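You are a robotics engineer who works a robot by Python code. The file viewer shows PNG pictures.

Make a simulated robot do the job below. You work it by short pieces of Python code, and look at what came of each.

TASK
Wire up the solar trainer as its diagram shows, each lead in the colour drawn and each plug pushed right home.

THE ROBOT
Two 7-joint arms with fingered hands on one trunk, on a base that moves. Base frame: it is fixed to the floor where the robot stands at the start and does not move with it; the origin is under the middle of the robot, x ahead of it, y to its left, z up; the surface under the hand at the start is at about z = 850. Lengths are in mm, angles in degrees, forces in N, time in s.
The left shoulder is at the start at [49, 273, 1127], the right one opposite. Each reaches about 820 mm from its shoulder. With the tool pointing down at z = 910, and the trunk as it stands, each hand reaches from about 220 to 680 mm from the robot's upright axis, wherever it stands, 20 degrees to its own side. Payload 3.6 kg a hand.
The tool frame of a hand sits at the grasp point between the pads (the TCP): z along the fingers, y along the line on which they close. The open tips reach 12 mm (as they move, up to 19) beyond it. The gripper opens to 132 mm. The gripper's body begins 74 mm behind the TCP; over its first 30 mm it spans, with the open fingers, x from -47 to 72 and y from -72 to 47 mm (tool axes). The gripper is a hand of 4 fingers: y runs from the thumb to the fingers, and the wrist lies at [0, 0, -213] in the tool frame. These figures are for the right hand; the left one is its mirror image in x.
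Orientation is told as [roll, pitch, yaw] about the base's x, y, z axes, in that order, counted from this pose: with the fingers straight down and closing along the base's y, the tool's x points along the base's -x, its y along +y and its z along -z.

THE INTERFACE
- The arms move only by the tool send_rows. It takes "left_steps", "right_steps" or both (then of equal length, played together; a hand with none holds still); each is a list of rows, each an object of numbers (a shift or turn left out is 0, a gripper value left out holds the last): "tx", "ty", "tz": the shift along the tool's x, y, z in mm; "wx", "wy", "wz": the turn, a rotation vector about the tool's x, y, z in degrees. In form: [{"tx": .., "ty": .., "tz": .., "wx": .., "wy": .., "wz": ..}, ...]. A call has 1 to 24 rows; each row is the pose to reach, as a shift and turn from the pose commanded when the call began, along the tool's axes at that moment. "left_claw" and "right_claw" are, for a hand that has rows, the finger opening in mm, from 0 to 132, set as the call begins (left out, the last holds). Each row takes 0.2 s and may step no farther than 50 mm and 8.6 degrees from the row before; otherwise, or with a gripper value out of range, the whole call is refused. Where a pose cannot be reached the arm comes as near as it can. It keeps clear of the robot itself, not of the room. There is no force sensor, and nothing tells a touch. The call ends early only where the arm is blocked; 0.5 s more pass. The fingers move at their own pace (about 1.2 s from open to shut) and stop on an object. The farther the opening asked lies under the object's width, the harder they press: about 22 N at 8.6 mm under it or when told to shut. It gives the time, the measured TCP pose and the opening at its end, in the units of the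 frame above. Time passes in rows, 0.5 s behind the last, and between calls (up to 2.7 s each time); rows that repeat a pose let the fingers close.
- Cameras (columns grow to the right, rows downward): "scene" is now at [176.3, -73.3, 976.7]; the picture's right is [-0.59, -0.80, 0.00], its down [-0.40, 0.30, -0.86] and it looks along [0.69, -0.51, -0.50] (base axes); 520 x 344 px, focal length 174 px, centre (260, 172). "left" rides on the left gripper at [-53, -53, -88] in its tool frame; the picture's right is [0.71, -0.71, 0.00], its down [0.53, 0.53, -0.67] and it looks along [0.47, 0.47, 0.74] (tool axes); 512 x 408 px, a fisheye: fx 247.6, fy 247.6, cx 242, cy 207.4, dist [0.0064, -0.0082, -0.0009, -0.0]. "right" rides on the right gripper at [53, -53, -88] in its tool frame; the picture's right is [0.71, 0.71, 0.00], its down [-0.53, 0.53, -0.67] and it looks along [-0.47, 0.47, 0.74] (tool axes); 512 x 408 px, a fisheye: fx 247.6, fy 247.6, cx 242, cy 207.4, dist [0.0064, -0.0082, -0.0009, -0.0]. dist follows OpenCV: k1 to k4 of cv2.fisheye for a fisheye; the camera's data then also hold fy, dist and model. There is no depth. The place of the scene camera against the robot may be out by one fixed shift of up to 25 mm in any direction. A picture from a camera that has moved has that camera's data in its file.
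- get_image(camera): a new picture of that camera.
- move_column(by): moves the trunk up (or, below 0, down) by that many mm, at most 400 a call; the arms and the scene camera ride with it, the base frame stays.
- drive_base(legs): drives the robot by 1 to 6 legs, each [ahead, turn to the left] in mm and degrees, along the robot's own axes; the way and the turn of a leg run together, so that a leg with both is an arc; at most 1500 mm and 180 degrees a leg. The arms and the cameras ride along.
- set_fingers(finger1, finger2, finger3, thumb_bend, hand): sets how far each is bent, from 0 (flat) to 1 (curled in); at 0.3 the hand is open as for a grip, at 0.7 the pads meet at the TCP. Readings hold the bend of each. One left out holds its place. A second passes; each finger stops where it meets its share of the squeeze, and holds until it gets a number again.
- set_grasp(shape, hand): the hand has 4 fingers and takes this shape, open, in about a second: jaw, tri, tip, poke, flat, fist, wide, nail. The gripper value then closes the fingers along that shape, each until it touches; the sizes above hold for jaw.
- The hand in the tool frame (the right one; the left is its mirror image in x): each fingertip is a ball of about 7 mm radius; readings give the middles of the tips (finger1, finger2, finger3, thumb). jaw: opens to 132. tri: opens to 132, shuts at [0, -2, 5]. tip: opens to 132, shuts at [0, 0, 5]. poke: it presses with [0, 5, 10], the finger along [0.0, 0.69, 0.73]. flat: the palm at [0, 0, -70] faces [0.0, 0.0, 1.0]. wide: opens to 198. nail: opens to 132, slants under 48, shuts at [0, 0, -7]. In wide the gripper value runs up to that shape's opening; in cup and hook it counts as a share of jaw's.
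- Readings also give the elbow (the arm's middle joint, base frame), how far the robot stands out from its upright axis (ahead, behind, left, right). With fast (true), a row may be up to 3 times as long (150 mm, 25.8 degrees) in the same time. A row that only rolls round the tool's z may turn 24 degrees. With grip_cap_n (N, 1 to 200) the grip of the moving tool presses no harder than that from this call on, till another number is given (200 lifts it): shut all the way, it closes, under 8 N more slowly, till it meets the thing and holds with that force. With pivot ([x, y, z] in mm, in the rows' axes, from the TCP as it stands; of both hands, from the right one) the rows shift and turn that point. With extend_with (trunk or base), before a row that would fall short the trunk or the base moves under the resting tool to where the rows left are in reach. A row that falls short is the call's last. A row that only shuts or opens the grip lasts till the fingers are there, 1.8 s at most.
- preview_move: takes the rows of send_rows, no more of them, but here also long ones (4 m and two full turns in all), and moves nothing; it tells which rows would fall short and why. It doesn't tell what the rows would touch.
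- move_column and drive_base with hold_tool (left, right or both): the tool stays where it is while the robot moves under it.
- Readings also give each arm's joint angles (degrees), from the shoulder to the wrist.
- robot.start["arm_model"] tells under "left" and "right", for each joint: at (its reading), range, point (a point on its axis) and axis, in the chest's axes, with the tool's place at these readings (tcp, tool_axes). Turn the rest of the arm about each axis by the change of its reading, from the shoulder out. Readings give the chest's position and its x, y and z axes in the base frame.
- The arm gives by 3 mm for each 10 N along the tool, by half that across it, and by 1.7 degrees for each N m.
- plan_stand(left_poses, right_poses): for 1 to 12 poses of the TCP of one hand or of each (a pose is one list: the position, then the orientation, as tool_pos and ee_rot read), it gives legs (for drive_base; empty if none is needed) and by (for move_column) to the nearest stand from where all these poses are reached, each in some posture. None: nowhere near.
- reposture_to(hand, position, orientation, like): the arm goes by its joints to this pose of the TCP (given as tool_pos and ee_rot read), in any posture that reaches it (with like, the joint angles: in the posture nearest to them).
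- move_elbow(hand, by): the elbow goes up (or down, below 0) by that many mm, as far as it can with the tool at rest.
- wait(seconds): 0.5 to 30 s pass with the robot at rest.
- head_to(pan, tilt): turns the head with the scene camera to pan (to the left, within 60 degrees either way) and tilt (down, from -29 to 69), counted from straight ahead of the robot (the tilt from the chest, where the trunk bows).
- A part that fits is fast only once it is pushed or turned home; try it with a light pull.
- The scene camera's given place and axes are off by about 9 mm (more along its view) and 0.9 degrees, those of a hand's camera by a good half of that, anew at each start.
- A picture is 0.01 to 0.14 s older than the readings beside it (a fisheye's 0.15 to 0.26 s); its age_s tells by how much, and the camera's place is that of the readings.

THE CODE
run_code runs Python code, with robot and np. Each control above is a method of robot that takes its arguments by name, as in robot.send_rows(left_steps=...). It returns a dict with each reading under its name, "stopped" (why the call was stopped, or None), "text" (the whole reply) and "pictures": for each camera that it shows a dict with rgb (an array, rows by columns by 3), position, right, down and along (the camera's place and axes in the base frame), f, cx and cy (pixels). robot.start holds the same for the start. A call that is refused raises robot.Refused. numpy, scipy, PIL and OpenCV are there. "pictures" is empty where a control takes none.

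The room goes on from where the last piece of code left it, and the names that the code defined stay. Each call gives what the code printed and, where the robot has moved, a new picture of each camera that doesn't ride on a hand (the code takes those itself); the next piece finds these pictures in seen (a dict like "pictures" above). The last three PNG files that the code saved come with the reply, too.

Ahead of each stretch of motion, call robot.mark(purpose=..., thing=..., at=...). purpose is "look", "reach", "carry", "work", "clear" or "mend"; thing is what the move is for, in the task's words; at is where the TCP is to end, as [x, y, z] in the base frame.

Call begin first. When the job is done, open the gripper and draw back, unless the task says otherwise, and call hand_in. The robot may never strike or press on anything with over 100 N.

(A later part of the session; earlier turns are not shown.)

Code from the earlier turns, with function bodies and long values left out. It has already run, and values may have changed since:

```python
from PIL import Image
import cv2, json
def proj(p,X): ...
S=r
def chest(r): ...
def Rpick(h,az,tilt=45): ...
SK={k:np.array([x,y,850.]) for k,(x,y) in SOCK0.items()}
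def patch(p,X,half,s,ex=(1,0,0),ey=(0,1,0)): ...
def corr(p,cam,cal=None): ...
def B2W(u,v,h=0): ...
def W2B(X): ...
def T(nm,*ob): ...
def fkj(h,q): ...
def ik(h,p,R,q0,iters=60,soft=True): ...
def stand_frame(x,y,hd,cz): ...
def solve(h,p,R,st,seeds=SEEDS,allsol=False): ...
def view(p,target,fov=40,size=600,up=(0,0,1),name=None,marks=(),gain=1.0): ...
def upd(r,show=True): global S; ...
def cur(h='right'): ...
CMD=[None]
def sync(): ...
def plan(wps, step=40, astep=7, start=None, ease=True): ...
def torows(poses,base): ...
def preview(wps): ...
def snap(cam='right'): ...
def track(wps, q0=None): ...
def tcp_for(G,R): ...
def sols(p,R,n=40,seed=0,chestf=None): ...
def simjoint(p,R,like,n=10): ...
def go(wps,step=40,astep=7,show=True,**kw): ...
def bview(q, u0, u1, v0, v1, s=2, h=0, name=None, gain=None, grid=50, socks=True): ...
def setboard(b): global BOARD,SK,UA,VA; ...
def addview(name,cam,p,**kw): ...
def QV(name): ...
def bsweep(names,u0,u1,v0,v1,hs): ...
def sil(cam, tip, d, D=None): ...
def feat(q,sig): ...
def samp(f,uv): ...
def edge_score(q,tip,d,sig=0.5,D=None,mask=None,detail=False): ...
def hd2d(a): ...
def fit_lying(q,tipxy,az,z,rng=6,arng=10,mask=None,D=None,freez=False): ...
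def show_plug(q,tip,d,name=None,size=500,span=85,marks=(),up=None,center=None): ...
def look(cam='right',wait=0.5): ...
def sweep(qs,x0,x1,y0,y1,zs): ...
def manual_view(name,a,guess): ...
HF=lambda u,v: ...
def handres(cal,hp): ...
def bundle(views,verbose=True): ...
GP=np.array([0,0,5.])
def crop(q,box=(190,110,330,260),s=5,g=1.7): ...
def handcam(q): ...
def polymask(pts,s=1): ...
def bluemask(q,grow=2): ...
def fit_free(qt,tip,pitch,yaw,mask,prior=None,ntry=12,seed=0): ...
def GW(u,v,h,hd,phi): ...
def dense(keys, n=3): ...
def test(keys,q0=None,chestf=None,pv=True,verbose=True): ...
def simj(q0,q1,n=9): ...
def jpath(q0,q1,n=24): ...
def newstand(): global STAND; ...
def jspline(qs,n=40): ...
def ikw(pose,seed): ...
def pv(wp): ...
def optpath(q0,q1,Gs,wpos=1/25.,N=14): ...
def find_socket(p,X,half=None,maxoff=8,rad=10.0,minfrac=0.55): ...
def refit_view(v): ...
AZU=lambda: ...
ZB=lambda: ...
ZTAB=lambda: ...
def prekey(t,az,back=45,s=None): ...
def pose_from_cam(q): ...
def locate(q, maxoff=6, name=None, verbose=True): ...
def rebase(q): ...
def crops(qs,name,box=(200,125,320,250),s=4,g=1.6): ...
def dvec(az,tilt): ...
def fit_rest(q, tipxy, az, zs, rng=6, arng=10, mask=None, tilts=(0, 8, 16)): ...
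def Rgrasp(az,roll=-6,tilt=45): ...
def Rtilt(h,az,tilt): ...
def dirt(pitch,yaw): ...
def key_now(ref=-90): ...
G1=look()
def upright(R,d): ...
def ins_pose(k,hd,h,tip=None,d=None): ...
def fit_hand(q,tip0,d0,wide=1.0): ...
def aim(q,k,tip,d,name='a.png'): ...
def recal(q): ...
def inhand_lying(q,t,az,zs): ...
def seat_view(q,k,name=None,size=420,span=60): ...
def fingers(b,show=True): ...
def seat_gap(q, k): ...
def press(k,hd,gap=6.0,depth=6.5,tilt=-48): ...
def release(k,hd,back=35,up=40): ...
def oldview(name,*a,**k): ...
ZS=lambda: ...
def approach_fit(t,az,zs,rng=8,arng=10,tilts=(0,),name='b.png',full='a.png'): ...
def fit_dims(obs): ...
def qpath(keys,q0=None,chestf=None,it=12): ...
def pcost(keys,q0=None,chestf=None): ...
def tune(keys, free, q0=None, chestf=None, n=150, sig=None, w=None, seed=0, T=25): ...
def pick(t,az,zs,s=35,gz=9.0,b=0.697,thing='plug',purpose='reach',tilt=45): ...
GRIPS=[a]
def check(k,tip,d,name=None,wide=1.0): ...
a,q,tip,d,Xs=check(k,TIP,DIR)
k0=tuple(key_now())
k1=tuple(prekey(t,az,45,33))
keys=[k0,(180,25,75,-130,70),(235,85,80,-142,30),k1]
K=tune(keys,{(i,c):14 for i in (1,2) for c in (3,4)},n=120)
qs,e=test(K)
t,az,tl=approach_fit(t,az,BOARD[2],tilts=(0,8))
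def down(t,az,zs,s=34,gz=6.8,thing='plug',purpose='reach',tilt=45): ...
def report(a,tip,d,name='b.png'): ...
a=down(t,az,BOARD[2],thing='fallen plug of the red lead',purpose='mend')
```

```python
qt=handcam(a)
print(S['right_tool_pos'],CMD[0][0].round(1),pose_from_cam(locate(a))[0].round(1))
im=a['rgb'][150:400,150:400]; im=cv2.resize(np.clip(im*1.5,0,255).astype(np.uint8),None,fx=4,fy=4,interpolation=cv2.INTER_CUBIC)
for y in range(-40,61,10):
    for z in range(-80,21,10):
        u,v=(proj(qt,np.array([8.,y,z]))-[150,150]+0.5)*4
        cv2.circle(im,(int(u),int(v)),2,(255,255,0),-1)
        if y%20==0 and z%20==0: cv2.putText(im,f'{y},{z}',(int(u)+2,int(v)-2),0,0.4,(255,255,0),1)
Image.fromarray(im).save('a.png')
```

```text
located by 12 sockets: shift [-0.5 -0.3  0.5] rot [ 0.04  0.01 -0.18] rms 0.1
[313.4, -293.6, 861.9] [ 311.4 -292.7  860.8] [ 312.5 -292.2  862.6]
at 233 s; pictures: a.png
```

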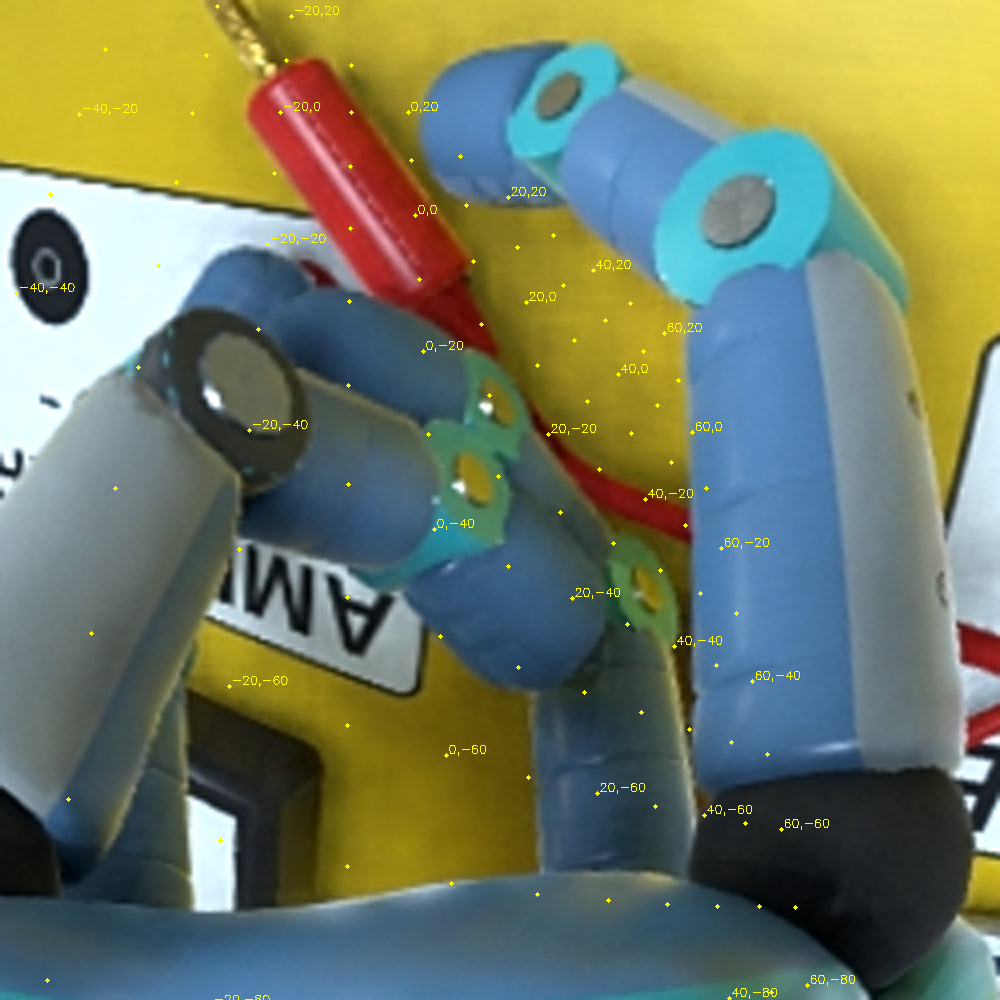

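```python
R=Rpick('right',az,40); G=t-35*hd2d(az); G[2]=BOARD[2]+6.5
go([(tcp_for(G,R),R)],step=4,astep=4)
a=look(); tip,d=inhand_lying(a,t,az,BOARD[2]); report(a,tip,d)
```

```text
t 233.5 stop None pos [312.0, -294.9, 862.3] [-40.4, 0.0, -63.9] q [10.8, 56.4, -53.3, 85.9, 79.3, -85.3, 34.9] elb [340.9, -436.9, 1211.3] chest [-63.3, -89.3, 1393.5] [-60.2, -92.3, 39.6]
  meas-cmd [-0.  -2.5  1.5] [-0.2  0.4 -0.2]
  fit by tilt [(0, np.float64(58.6))]
tip in tool [  0.7 -26.1  30.8] dir [-0.027 -0.763  0.646] G over surface 8.5
  along 36.5 offset x 1.7 delta 2.8 tips [20.5, 0.1, 4.7] [-18.0, 0.0, 4.3] half 19.25
at 234 s; pictures: scene, b.png
```

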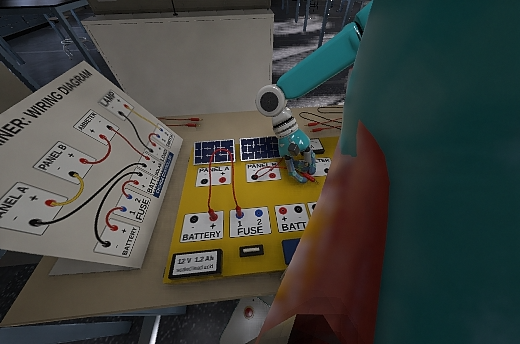

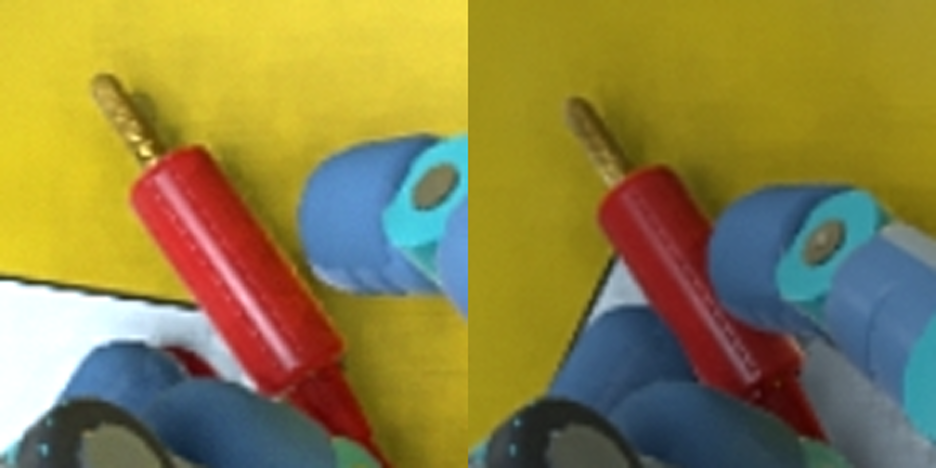

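```python
p_,R=CMD[0]; go([(p_+[0,0,0.8],R)],step=4,show=False)
fingers(0.695)
a=look(); TIP,DIR=inhand_lying(a,t,az,BOARD[2]); report(a,TIP,DIR); GRIPS.append(a)
```

```text
tips [14.6, 0.4, 5.9] [-13.8, 0.0, 6.0]
  fit by tilt [(0, np.float64(54.3))]
tip in tool [ -0.2 -25.9  31.3] dir [-0.032 -0.764  0.644] G over surface 9.1
  along 36.7 offset x 1.0 delta 3.4 tips [14.6, 0.4, 5.9] [-13.8, 0.0, 6.0] half 14.2
at 236 s; pictures: scene, b.png
```

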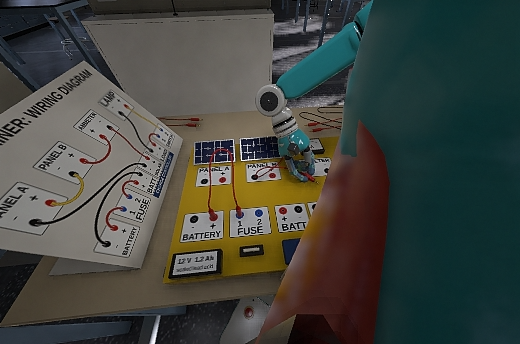

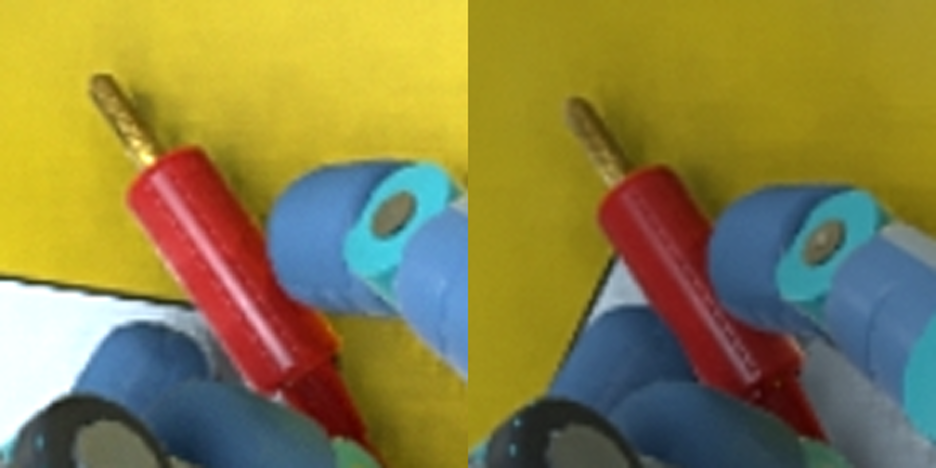

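```python
fingers(0.73); print(S['right_bend'])
a=look(); TIP,DIR=inhand_lying(a,t,az,BOARD[2]); report(a,TIP,DIR); GRIPS.append(a)
```

```text
tips [10.7, 0.0, 6.2] [-10.8, -0.5, 5.9]
[0.67, 0.86, 0.67, 1.0]
  fit by tilt [(0, np.float64(50.3))]
tip in tool [ -2.6 -26.   31.3] dir [-0.047 -0.764  0.644] G over surface 9.0
  along 36.9 offset x -0.8 delta 3.3 tips [9.8, 0.1, 6.0] [-10.8, -0.5, 5.9] half 10.3
at 238 s; pictures: scene, b.png
```

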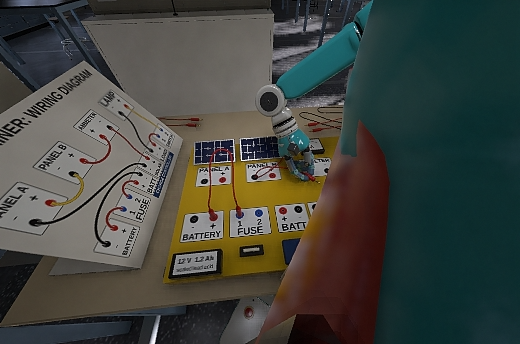

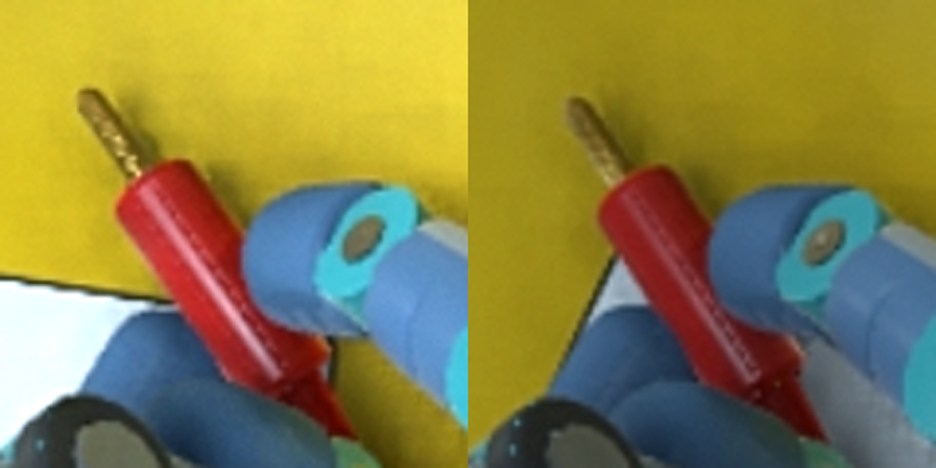

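```python
rebase(locate(recal(a),verbose=False)); p_,R=CMD[0]
robot.mark(purpose="carry",thing="red lead to FUSE 2",at=list(ins_pose('F2',-128,12)[0].round()))
go([(p_+[0,0,25],R)],step=9,show=False)
a=look(); tip,d=fit_hand(a,TIP,DIR); report(a,tip,d); GRIPS.append(a); print(S['right_bend'])
```

```text
in hand: tip [  0.3 -26.4  31.4] moved [ 2.8 -0.4  0.1] pitch 0.7 yaw 4.6 score 51.9
  along 37.1 offset x -1.0 delta 3.6 tips [9.8, 0.1, 6.0] [-11.6, -0.1, 7.9] half 10.7
[0.68, 0.86, 0.65, 1.0]
at 239 s; pictures: scene, b.png
```

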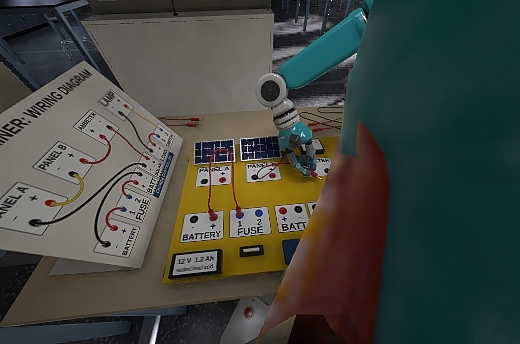

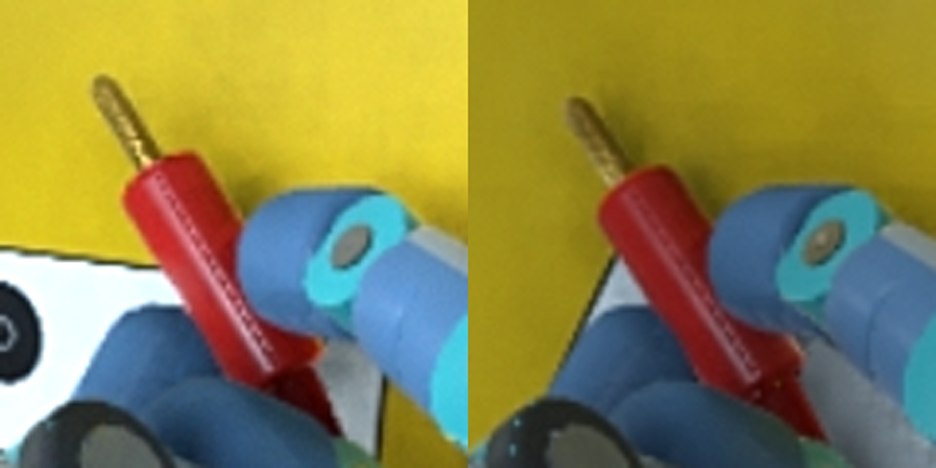

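```python
TIP,DIR=tip,d; k='F2'; hd=-128
k0=tuple(key_now(-140))
keys=[k0,(270,78,75,-148,25),(215,42,85,-137,58),(165,7,64,-129,90),(154,0,50,-128,95)]
qs,e=test(keys,pv=False)
W=dense(keys[:-1]); n=len(W)//2
go(W[:n],step=24,astep=7,show=False)
a=look(); tip,d=fit_hand(a,TIP,DIR); report(a,tip,d); GRIPS.append(a); print(S['right_bend'],np.round(key_now(-140)))
```

```text
err 0.1 margin [45. 70. 89.  7. 87. 31. 91.] maxstep 14.0 end [-21.  47. -57. 118. -49. -44.  81.] elb [ 194. -513. 1178.]
in hand: tip [  1.7 -28.4  28.4] moved [ 1.4 -2.  -3. ] pitch 4.6 yaw 2.0 score 45.1
  along 36.7 offset x -0.8 delta 2.9 tips [8.4, -0.2, 6.2] [-11.6, -0.1, 7.9] half 10.0
[0.68, 0.87, 0.65, 1.0] [ 239.   58.   83. -142.   44.]
at 242 s; pictures: scene, b.png
```

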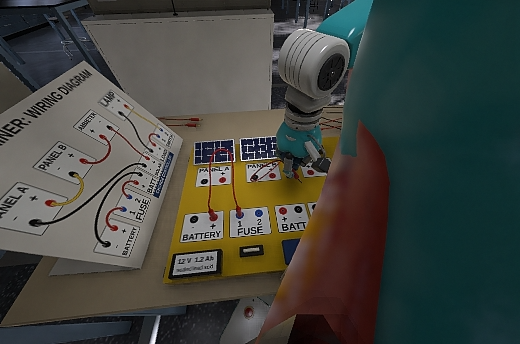

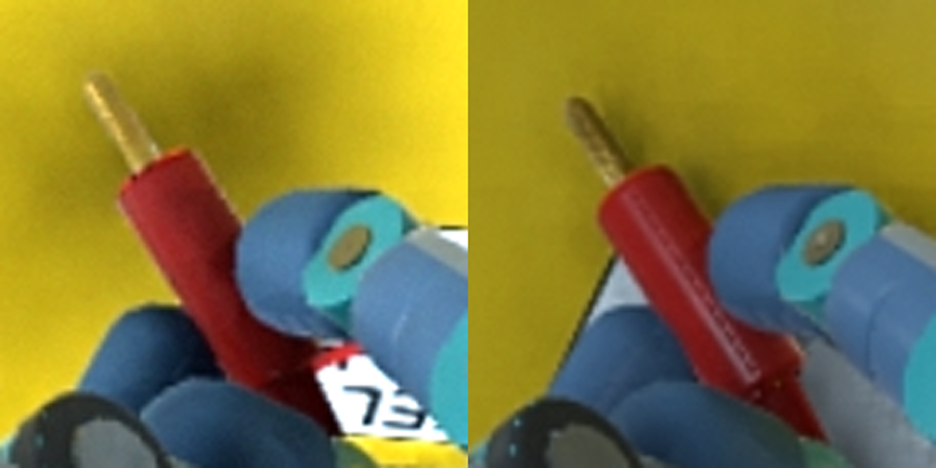

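```python
go(W[n:]+[ins_pose(k,hd,11)],step=24,astep=7)
a,q,tip,d,Xs=check(k,TIP,DIR); GRIPS.append(a)
```

```text
t 244.2 stop None pos [250.8, -136.3, 899.2] [51.0, -2.0, -37.9] q [-22.3, 45.9, -57.1, 116.8, -53.5, -44.2, 82.1] elb [186.8, -514.5, 1175.4] chest [-63.5, -89.1, 1393.2] [-60.2, -92.3, 39.6]
  meas-cmd [ 0.  -1.1 -2.6] [ 0.2 -0.4  0.2]
located by 5 sockets: shift [-0.8 -0.1 -1.6] rot [-0.04  0.02  0.07] rms 0.05
in hand: tip [  1.2 -28.3  29.7] moved [ 1.  -1.9 -1.7] pitch 3.4 yaw 0.8 score 63.7
pin - hole [-1.99 -1.58  7.34] lean [-2.3 -2. ]
  tips [8.4, -0.2, 6.2] [-11.6, -0.1, 7.9]
at 245 s; pictures: scene, b.png
```

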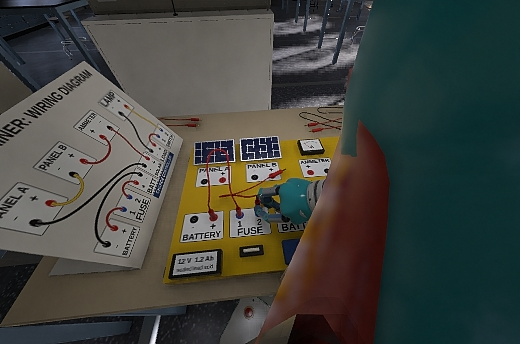

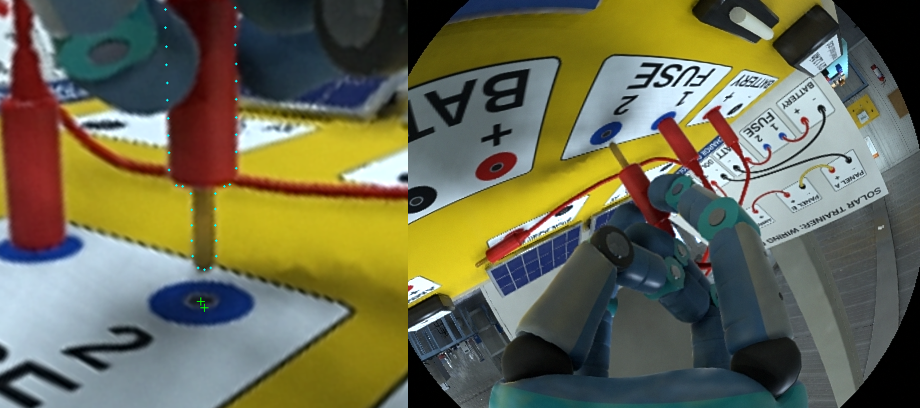

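```python
def centre(k,q,tip,d,Xs,h=2.5):
    rebase(q); R=upright(CMD[0][1],d)
    robot.mark(purpose="work",thing="plug into "+k,at=list((Xs+[0,0,-11.5]-R@tip).round()))
    go([(Xs+[0,0,h]-R@tip,R)],step=5,astep=3,show=False)
centre(k,q,tip,d,Xs)
a,q,tip,d,Xs=check(k,tip,d)
```

```text
located by 4 sockets: shift [-0.1  0.  -0.6] rot [0.07 0.13 0.1 ] rms 0.14
in hand: tip [  0.9 -27.4  30.3] moved [-0.4  0.9  0.7] pitch -1.8 yaw -1.1 score 59.7
pin - hole [-0.27  0.39  2.49] lean [1.7 0.4]
  tips [8.4, -0.2, 6.2] [-11.6, -0.1, 7.9]
at 247 s; pictures: scene, b.png
```

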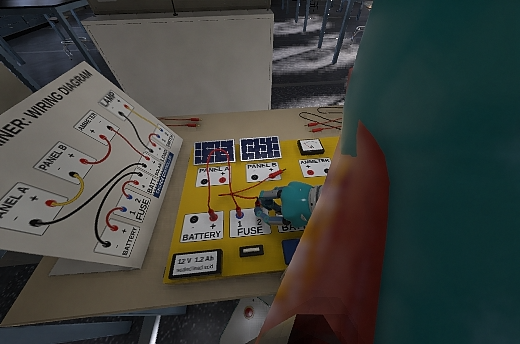

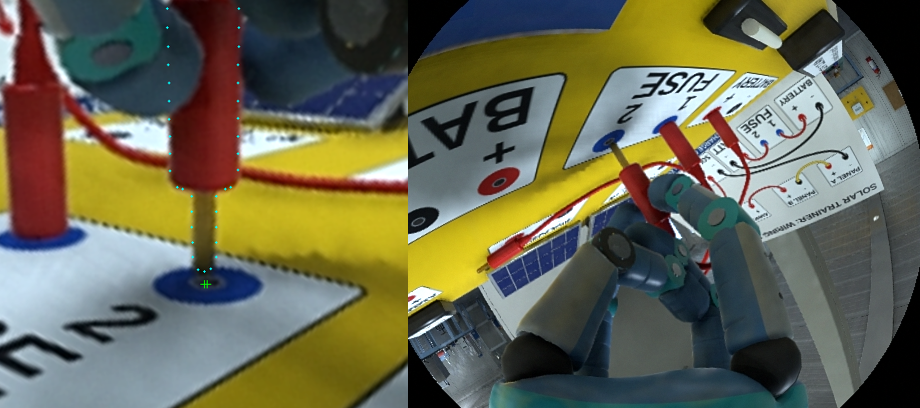

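```python
def push(k,q,tip,d,Xs,depth=11.5):
    pos,R=pose_from_cam(q); e=pos+R@tip-Xs; p_,Rc=CMD[0]
    p1=p_-0.75*np.r_[e[:2],0]-[0,0,e[2]+1.0]; p2=p1-[0,0,depth-1.0]
    go([(p1,Rc),(p2,Rc)],step=4,show=False)
    a=look(); q2=locate(a); print('  hand sank',round(pos[2]-pose_from_cam(q2)[0][2],1),'asked',round(e[2]+depth,1),'tips',S['right_fingertips'][0],S['right_fingertips'][2])
    seat_view(q2,k,'b.png',size=500); return a,q2
a,q=push(k,q,tip,d,Xs,13)
```

```text
located by 3 sockets: shift [ 0.2 -0.7 -1.1] rot [-0.06 -0.06  0.06] rms 0.07
  hand sank 14.9 asked 15.5 tips [4.6, -0.1, 4.5] [-7.5, 0.4, 5.7]
at 249 s; pictures: scene, b.png
```

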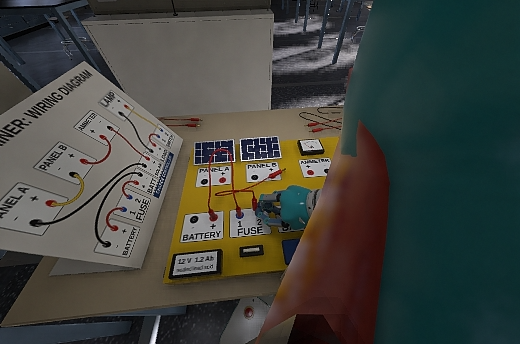

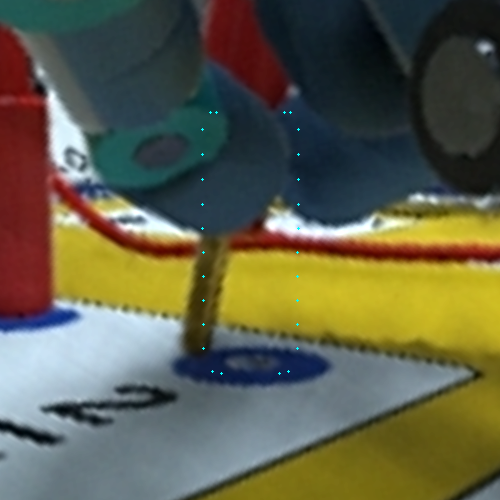

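```python
l=snap('left'); s=snap('scene')
c=SK['F2']+[0,0,25]
ims=[view(x,c,2*np.degrees(np.arctan(70/np.linalg.norm(c-x['position']))),500,marks=[SK['F2']],gain=g)[0] for x,g in((s,1.8),(q,1.6))]
ims.append(view(l,c,2*np.degrees(np.arctan(70/np.linalg.norm(c-l['position']))),500,marks=[SK['F2']],gain=1.4,up=VA)[0])
Image.fromarray(np.hstack(ims)).save('a.png')
Image.fromarray(np.clip(a['rgb']*1.5,0,255).astype(np.uint8)).resize((1024,816),Image.BICUBIC).save('b.png')
print([W2B(x['position']).round() for x in (s,q,l)])
```

```text
[array([ 148., -188.,  391.]), array([230., -93.,  30.]), array([-151.,   -3.,  707.])]
at 251 s; pictures: a.png, b.png
```

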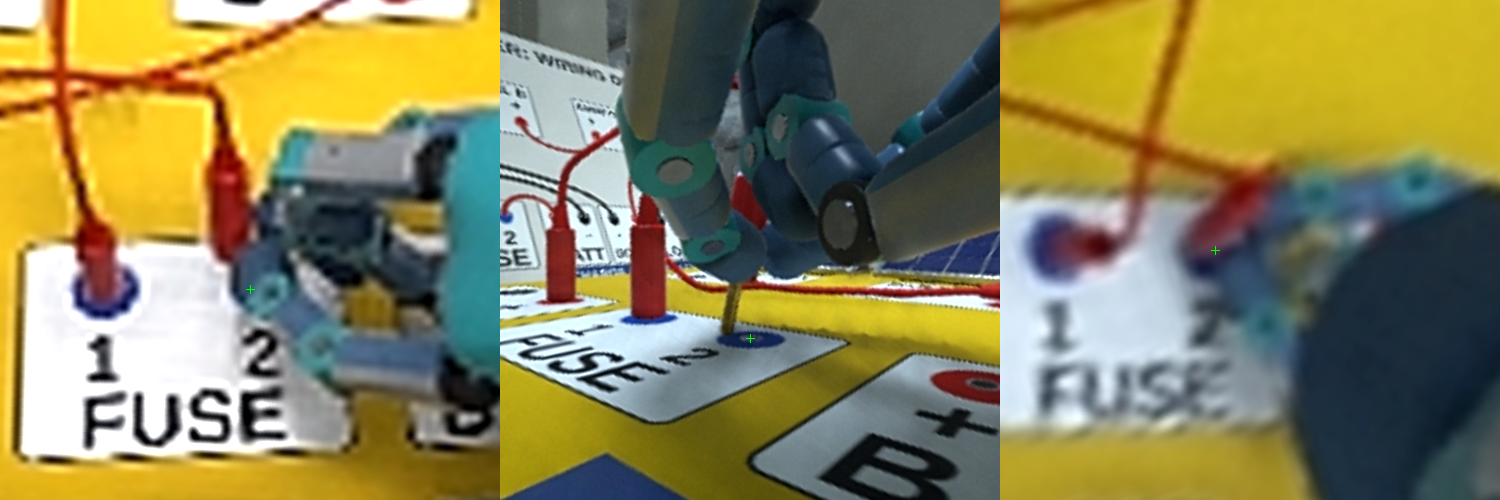

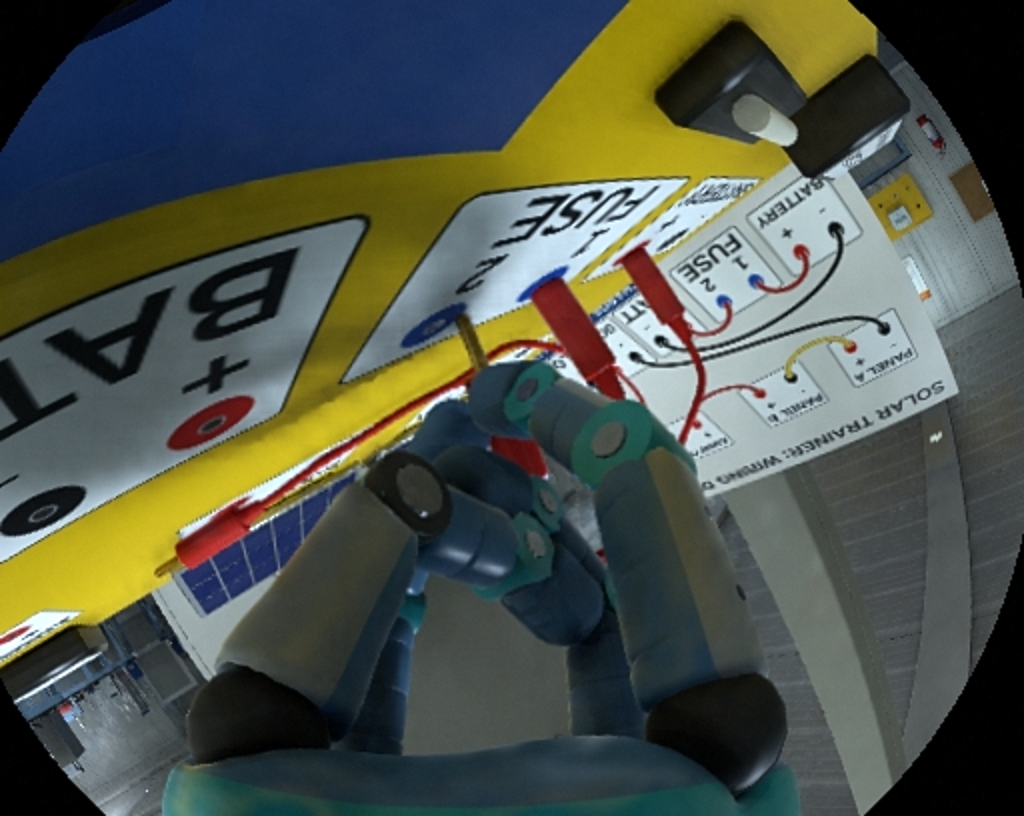

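```python
robot.mark(purpose="mend",thing="plug that missed FUSE 2",at=list(CMD[0][0].round()))
fingers(0.62)
a=look(); q=locate(a); rebase(q); l=snap('left'); s=snap('scene')
def three(c,q,s,l,span=70,marks=(),name='a.png'):
    fv=lambda x:2*np.degrees(np.arctan(span/np.linalg.norm(c-x['position'])))
    ims=[view(s,c,fv(s),450,marks=marks,gain=1.8)[0],view(q,c,fv(q),450,marks=marks,gain=1.6)[0],view(l,c,fv(l),450,marks=marks,gain=1.4,up=VA)[0]]
    Image.fromarray(np.hstack(ims)).save(name)
three(SK['F2']+[0,0,20],q,s,l,marks=[SK['F2']])
```

```text
tips [19.8, 0.5, 4.6] [-19.0, -0.3, 5.0]
located by 3 sockets: shift [ 0.  -0.8 -1. ] rot [-0.04 -0.02  0.06] rms 0.03
at 253 s; pictures: scene, a.png
```

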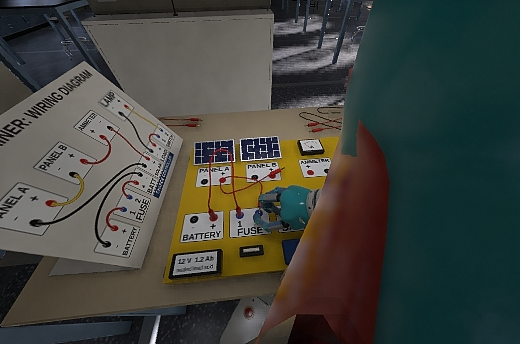

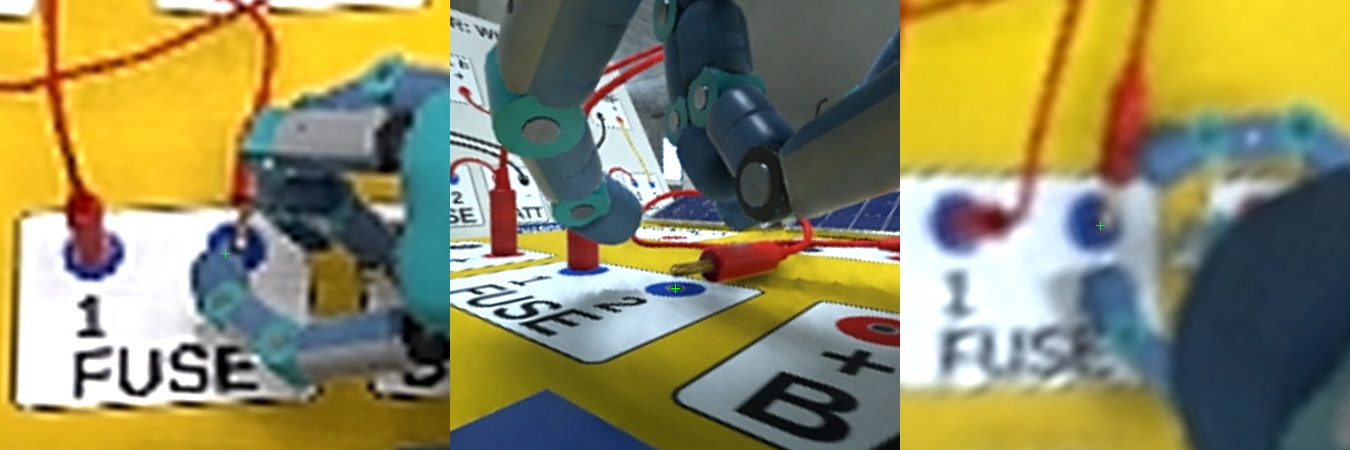

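```python
f,t,az,tl=fit_rest(q,B2W(155,-2,5.7),AZU()-98,BOARD[2],rng=6,arng=10,mask=bluemask(a),tilts=(0,)); print(W2B(t).round(1),az-AZU())
def prekey(t,az,back=45,s=35,tilt=41):
    R=Rpick('right',az,tilt); G=t-s*hd2d(az); G[2]=t[2]+3
    return (*W2B(G-back*R[:,2]),az,45-tilt)
k0=tuple(key_now(-140)); k1=prekey(t,az,42); print(np.round(k0),np.round(k1))
keys=[k0,(166,-2,58,-134,88),(176,30,80,-165,48),k1]
K=tune(keys,{(i,c):10 for i in (1,2) for c in (3,4)},n=80)
qs,e=test(K); print(qs[::3].round())
bview(l,60,330,-40,200,s=2.5,h=5,name='a.png');
```

```text
fit by tilt [(0, np.float64(65.6))]
[154.5  -1.1   5.7] -100.61116851552683
[ 157.   -2.   25. -128.   99.] [ 166.   60.   40. -205.    4.]
cost 19.2 -> 18.1 in 79
[[ 157.   -2.   25. -128.   95.]
 [ 166.   -2.   58. -134.   86.]
 [ 176.   30.   80. -164.   48.]
 [ 166.   60.   40. -205.    4.]]
err 0.1 margin [44. 63. 91. 11. 82. 20. 89.] maxstep 9.0 end [ -1.  44. -24.  90.  82. -81.  74.] elb [ 283. -436. 1160.]
    every row is in reach
[[-22.  46. -56. 122. -40. -49.  75.]
 [-17.  44. -52. 132. -15. -73.  66.]
 [-11.  41. -42. 132.   9. -89.  67.]
 [ -5.  41. -34. 126.  32. -95.  74.]
 [  1.  48. -34. 115.  56. -88.  83.]
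 [  0.  46. -28. 101.  72. -84.  79.]]
at 253 s; pictures: scene, a.png
```

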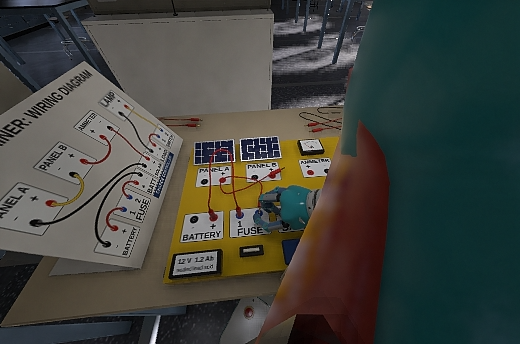

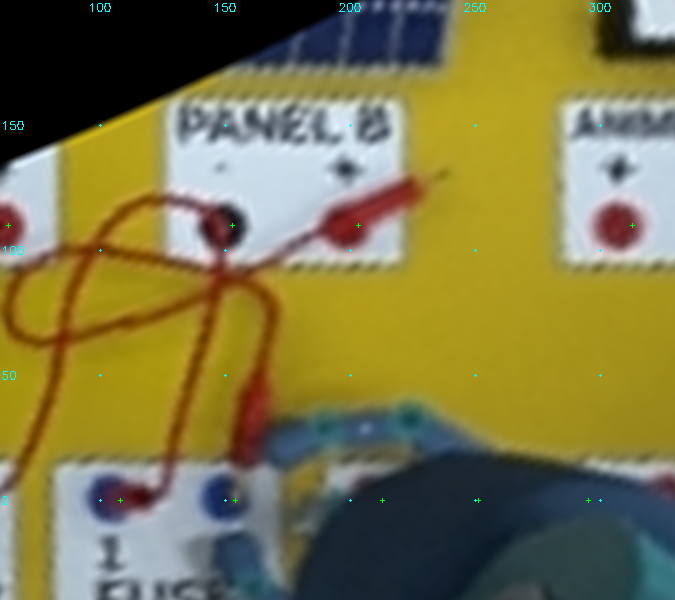

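```python
K[0]=k0
robot.mark(purpose="mend",thing="plug that missed FUSE 2",at=list(GW(*K[-1])[0].round()))
go(dense(K),step=28,astep=7.5)
t,az,tl=approach_fit(t,az,BOARD[2],rng=4,arng=5)
```

```text
t 256.9 stop None pos [315.0, -159.3, 894.8] [-40.8, 0.4, -115.2] q [-4.7, 31.9, -9.4, 90.6, 69.8, -94.2, 70.5] elb [237.1, -416.5, 1127.8] chest [-63.8, -89.2, 1393.5] [-60.2, -92.3, 39.6]
  meas-cmd [ 0.4 -1.   0.2] [ 0.3 -0.4  0. ]
located by 10 sockets: shift [-0.3  0.2 -0.7] rot [-0.04 -0.    0.01] rms 0.06
  fit by tilt [(0, np.float64(49.8))]
plug tip [156.5  -2.4   5.7] heading -99.6 tilt 0
at 257 s; pictures: scene, b.png
```

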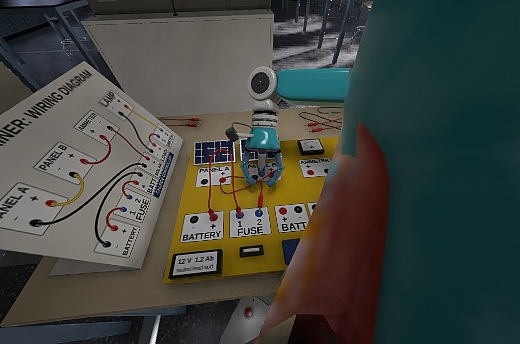

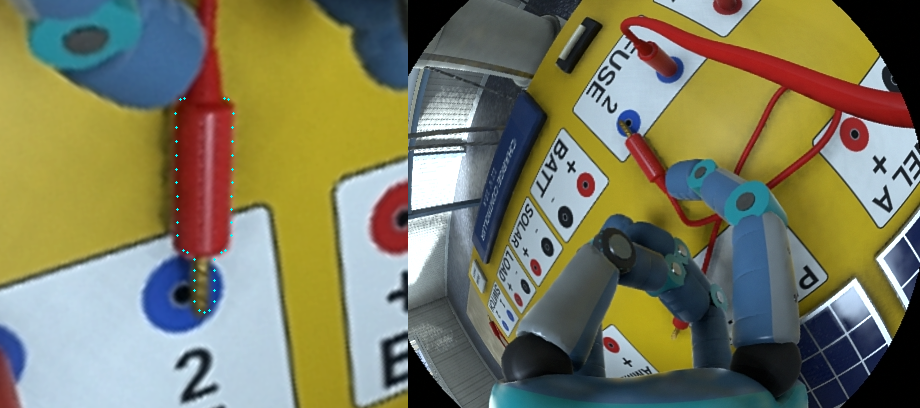

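```python
a=down(t,az,BOARD[2],s=34.5,gz=7.8,thing='plug that missed FUSE 2',purpose='mend',tilt=41)
```

```text
fit by tilt [(0, np.float64(55.4))]
tip in tool [ -5.5 -25.8  31.6] dir [-0.148 -0.744  0.652] G over surface 8.7
  along 37.3 offset x 0.0 delta 3.0 tips [20.8, 0.6, 4.9] [-21.4, -0.1, 5.1] half 21.1
at 259 s; pictures: scene, b.png
```

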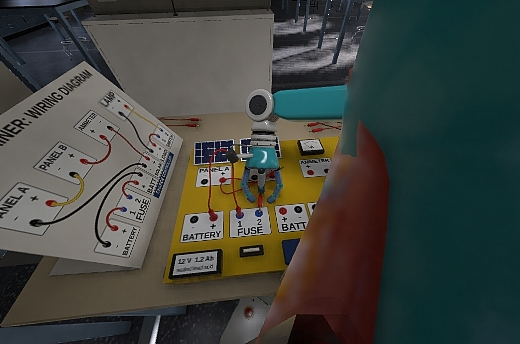

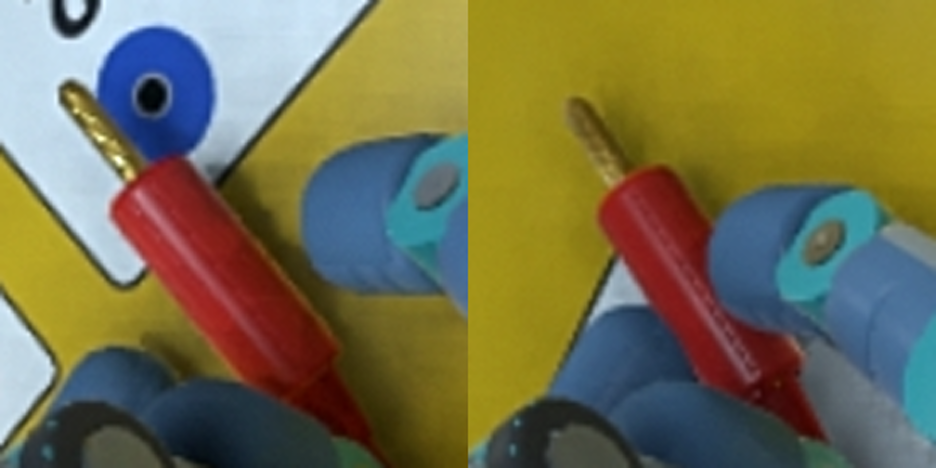

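```python
def close(t,az,zs,b=0.72):
    fingers(b); a=look(); q=locate(recal(a),verbose=False) if zs>BOARD[2]-5 else recal(a)
    f,t2,az2,tl=fit_rest(q,t,az,zs,rng=6,arng=10,mask=bluemask(a),tilts=(0,)); pos,R=pose_from_cam(q)
    tip,d=R.T@(t2-pos),R.T@hd2d(az2); print('tip in tool',tip.round(1),'dir',d.round(3),'G over surface',round((pos+R@GP)[2]-zs,1))
    report(a,tip,d); GRIPS.append(a); CMD[0]=(pos-[0,0,0.5],R); return tip,d
TIP,DIR=close(t,az,BOARD[2])
```

```text
tips [15.9, 0.8, 5.8] [-17.6, 0.5, 5.6]
  fit by tilt [(0, np.float64(54.9))]
tip in tool [ -3.7 -24.9  32. ] dir [-0.108 -0.749  0.653] G over surface 9.7
  along 36.7 offset x 0.2 delta 4.0 tips [15.9, 0.8, 5.8] [-18.1, -0.5, 6.9] half 17.0
at 261 s; pictures: scene, b.png
```

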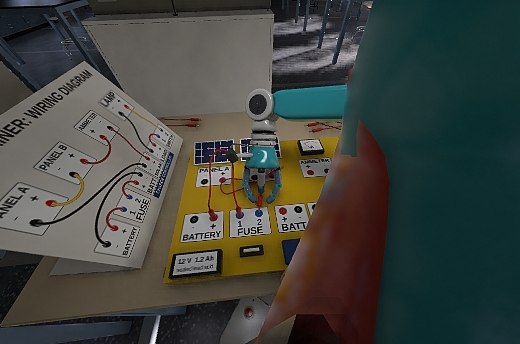

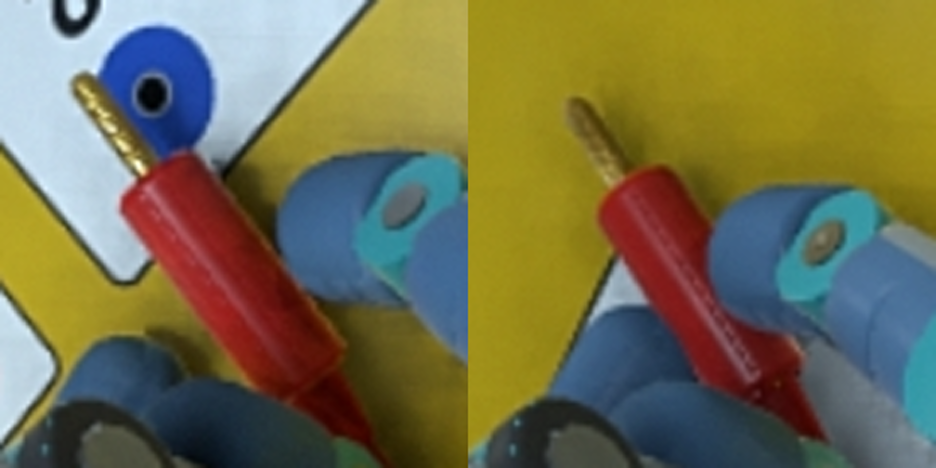

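```python
cm=CMD[0]
TIP,DIR=close(t,az,BOARD[2],0.72)
```

```text
tips [8.6, 0.3, 6.3] [-14.4, -0.3, 8.7]
  fit by tilt [(0, np.float64(46.8))]
tip in tool [-12.8 -24.6  32.7] dir [-0.1   -0.748  0.656] G over surface 10.3
  along 37.9 offset x -9.0 delta 4.7 tips [7.4, -0.5, 6.4] [-15.8, -0.1, 6.5] half 11.6
at 264 s; pictures: scene, b.png
```

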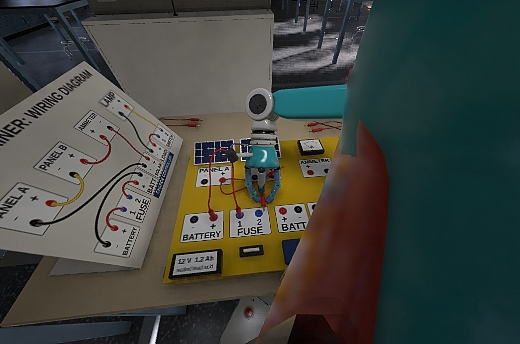

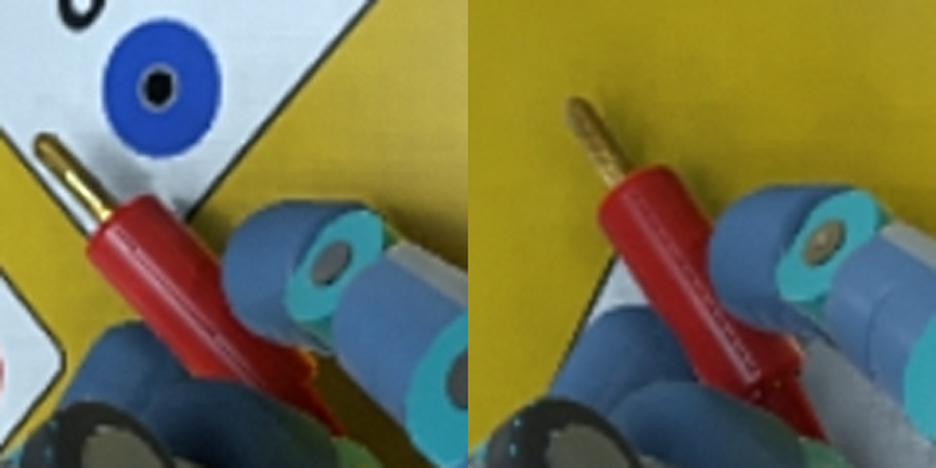

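```python
p_,R=CMD[0]
go([(p_+[0,0,2.5],R)],step=1.5,show=False)
a=look(); q=locate(a); pos,R=pose_from_cam(q); print('G',W2B(pos+R@GP).round(1),S['right_fingertips'],S['right_bend'])
tip0=np.array([-8.,-24.6,32.5]); d0=np.array([-0.2,-0.74,0.645]); d0/=np.linalg.norm(d0)
tip,d=fit_hand(a,tip0,d0,2.5); report(a,tip,d); show_plug(q,pos+R@tip,R@d,'a.png');
```

```text
located by 8 sockets: shift [-1.   0.8 -0.1] rot [-0.   -0.07 -0.05] rms 0.09
G [161.8  31.7  11. ] [[2.5, -0.4, 6.1], [0.5, -5.7, -22.1], [-19.1, 0.5, 9.3], [0.1, 23.1, -38.9]] [0.71, 0.86, 0.61, 1.0]
in hand: tip [-11.6 -25.2  31.3] moved [-3.6 -0.6 -1.2] pitch 1.3 yaw -3.7 score 38.3
  along 38.0 offset x -1.6 delta 4.1 tips [2.5, -0.4, 6.1] [-19.1, 0.5, 9.3] half 10.8
at 269 s; pictures: scene, b.png, a.png
```

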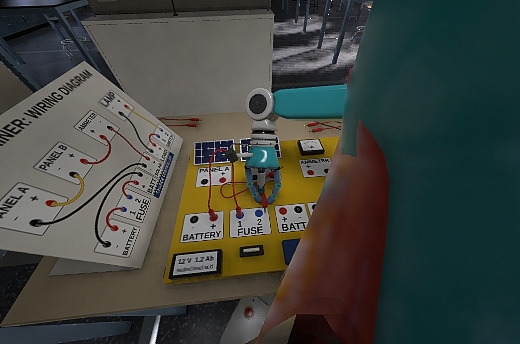

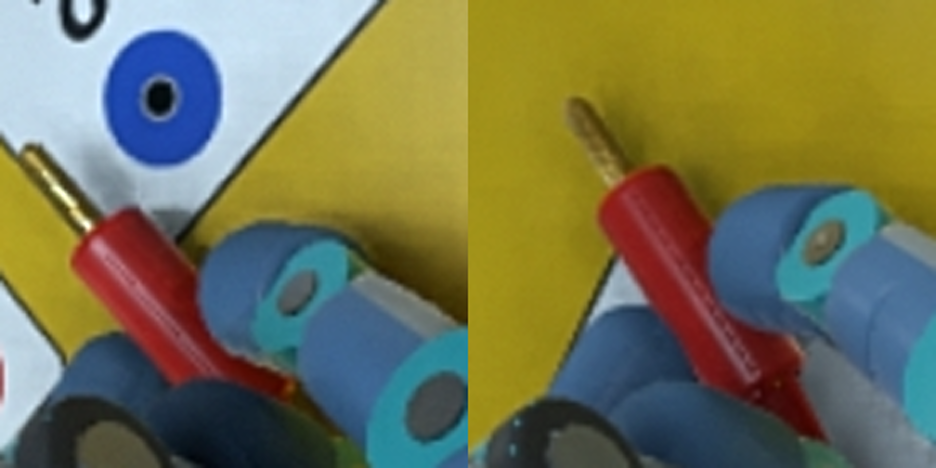

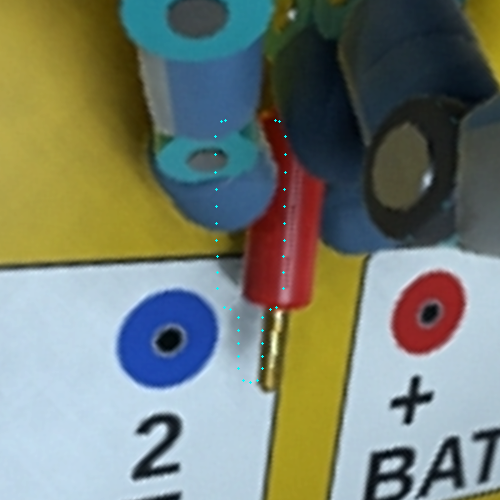

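```python
fingers(0.615)
a=look(); q=locate(a); rebase(q); pos,R=CMD[0]
f,t,az,tl=fit_rest(q,t+R@np.array([-11.,0,0]),az+8,BOARD[2],rng=8,arng=15,mask=bluemask(a),tilts=(0,)); print(W2B(t).round(1),az-AZU(),W2B(pos+R@GP).round(1))
show_plug(q,t,hd2d(az),'a.png');
```

```text
tips [11.1, 0.4, 6.3] [-21.6, -0.6, 5.0]
located by 8 sockets: shift [-1.2 -0.2 -0.5] rot [-0.07 -0.17 -0.08] rms 0.08
  fit by tilt [(0, np.float64(54.5))]
[176.5  -6.5   5.7] -84.44178017227205 [162.1  32.1  11.1]
at 274 s; pictures: scene, a.png
```

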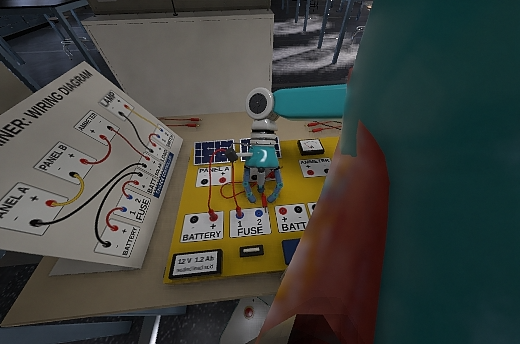

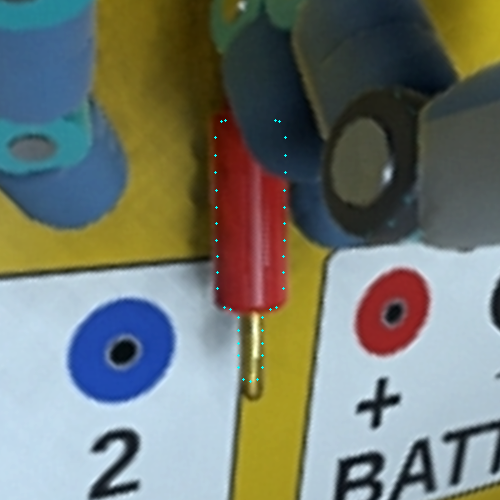

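```python
R=Rpick('right',az,41); G=t-35*hd2d(az); G[2]=BOARD[2]+12.5
go([(tcp_for(G,R),R)],step=8,astep=6,show=False)
fingers(0.655)
a=look(); q=locate(a); rebase(q); pos,R_=CMD[0]
f,t,az,tl=fit_rest(q,t,az,BOARD[2],rng=4,arng=10,mask=bluemask(a),tilts=(0,-5)); print(W2B(t).round(1),az-AZU(),tl,W2B(pos+R_@GP).round(1))
report(a,R_.T@(t-pos),R_.T@dvec(az,tl)); show_plug(q,t,dvec(az,tl),'a.png');
```

```text
tips [15.1, 0.0, 5.6] [-14.2, -0.2, 4.7]
located by 9 sockets: shift [ 0.4  0.  -1. ] rot [-0.05 -0.09 -0.06] rms 0.06
  fit by tilt [(0, np.float64(55.1)), (-5, np.float64(54.0))]
[177.5  -6.1   5.7] -82.36857781406448 0 [173.6  27.9  11.2]
  along 34.2 offset x 0.7 delta 5.5 tips [15.1, 0.0, 5.6] [-14.2, -0.2, 4.7] half 14.65
at 277 s; pictures: scene, b.png, a.png
```

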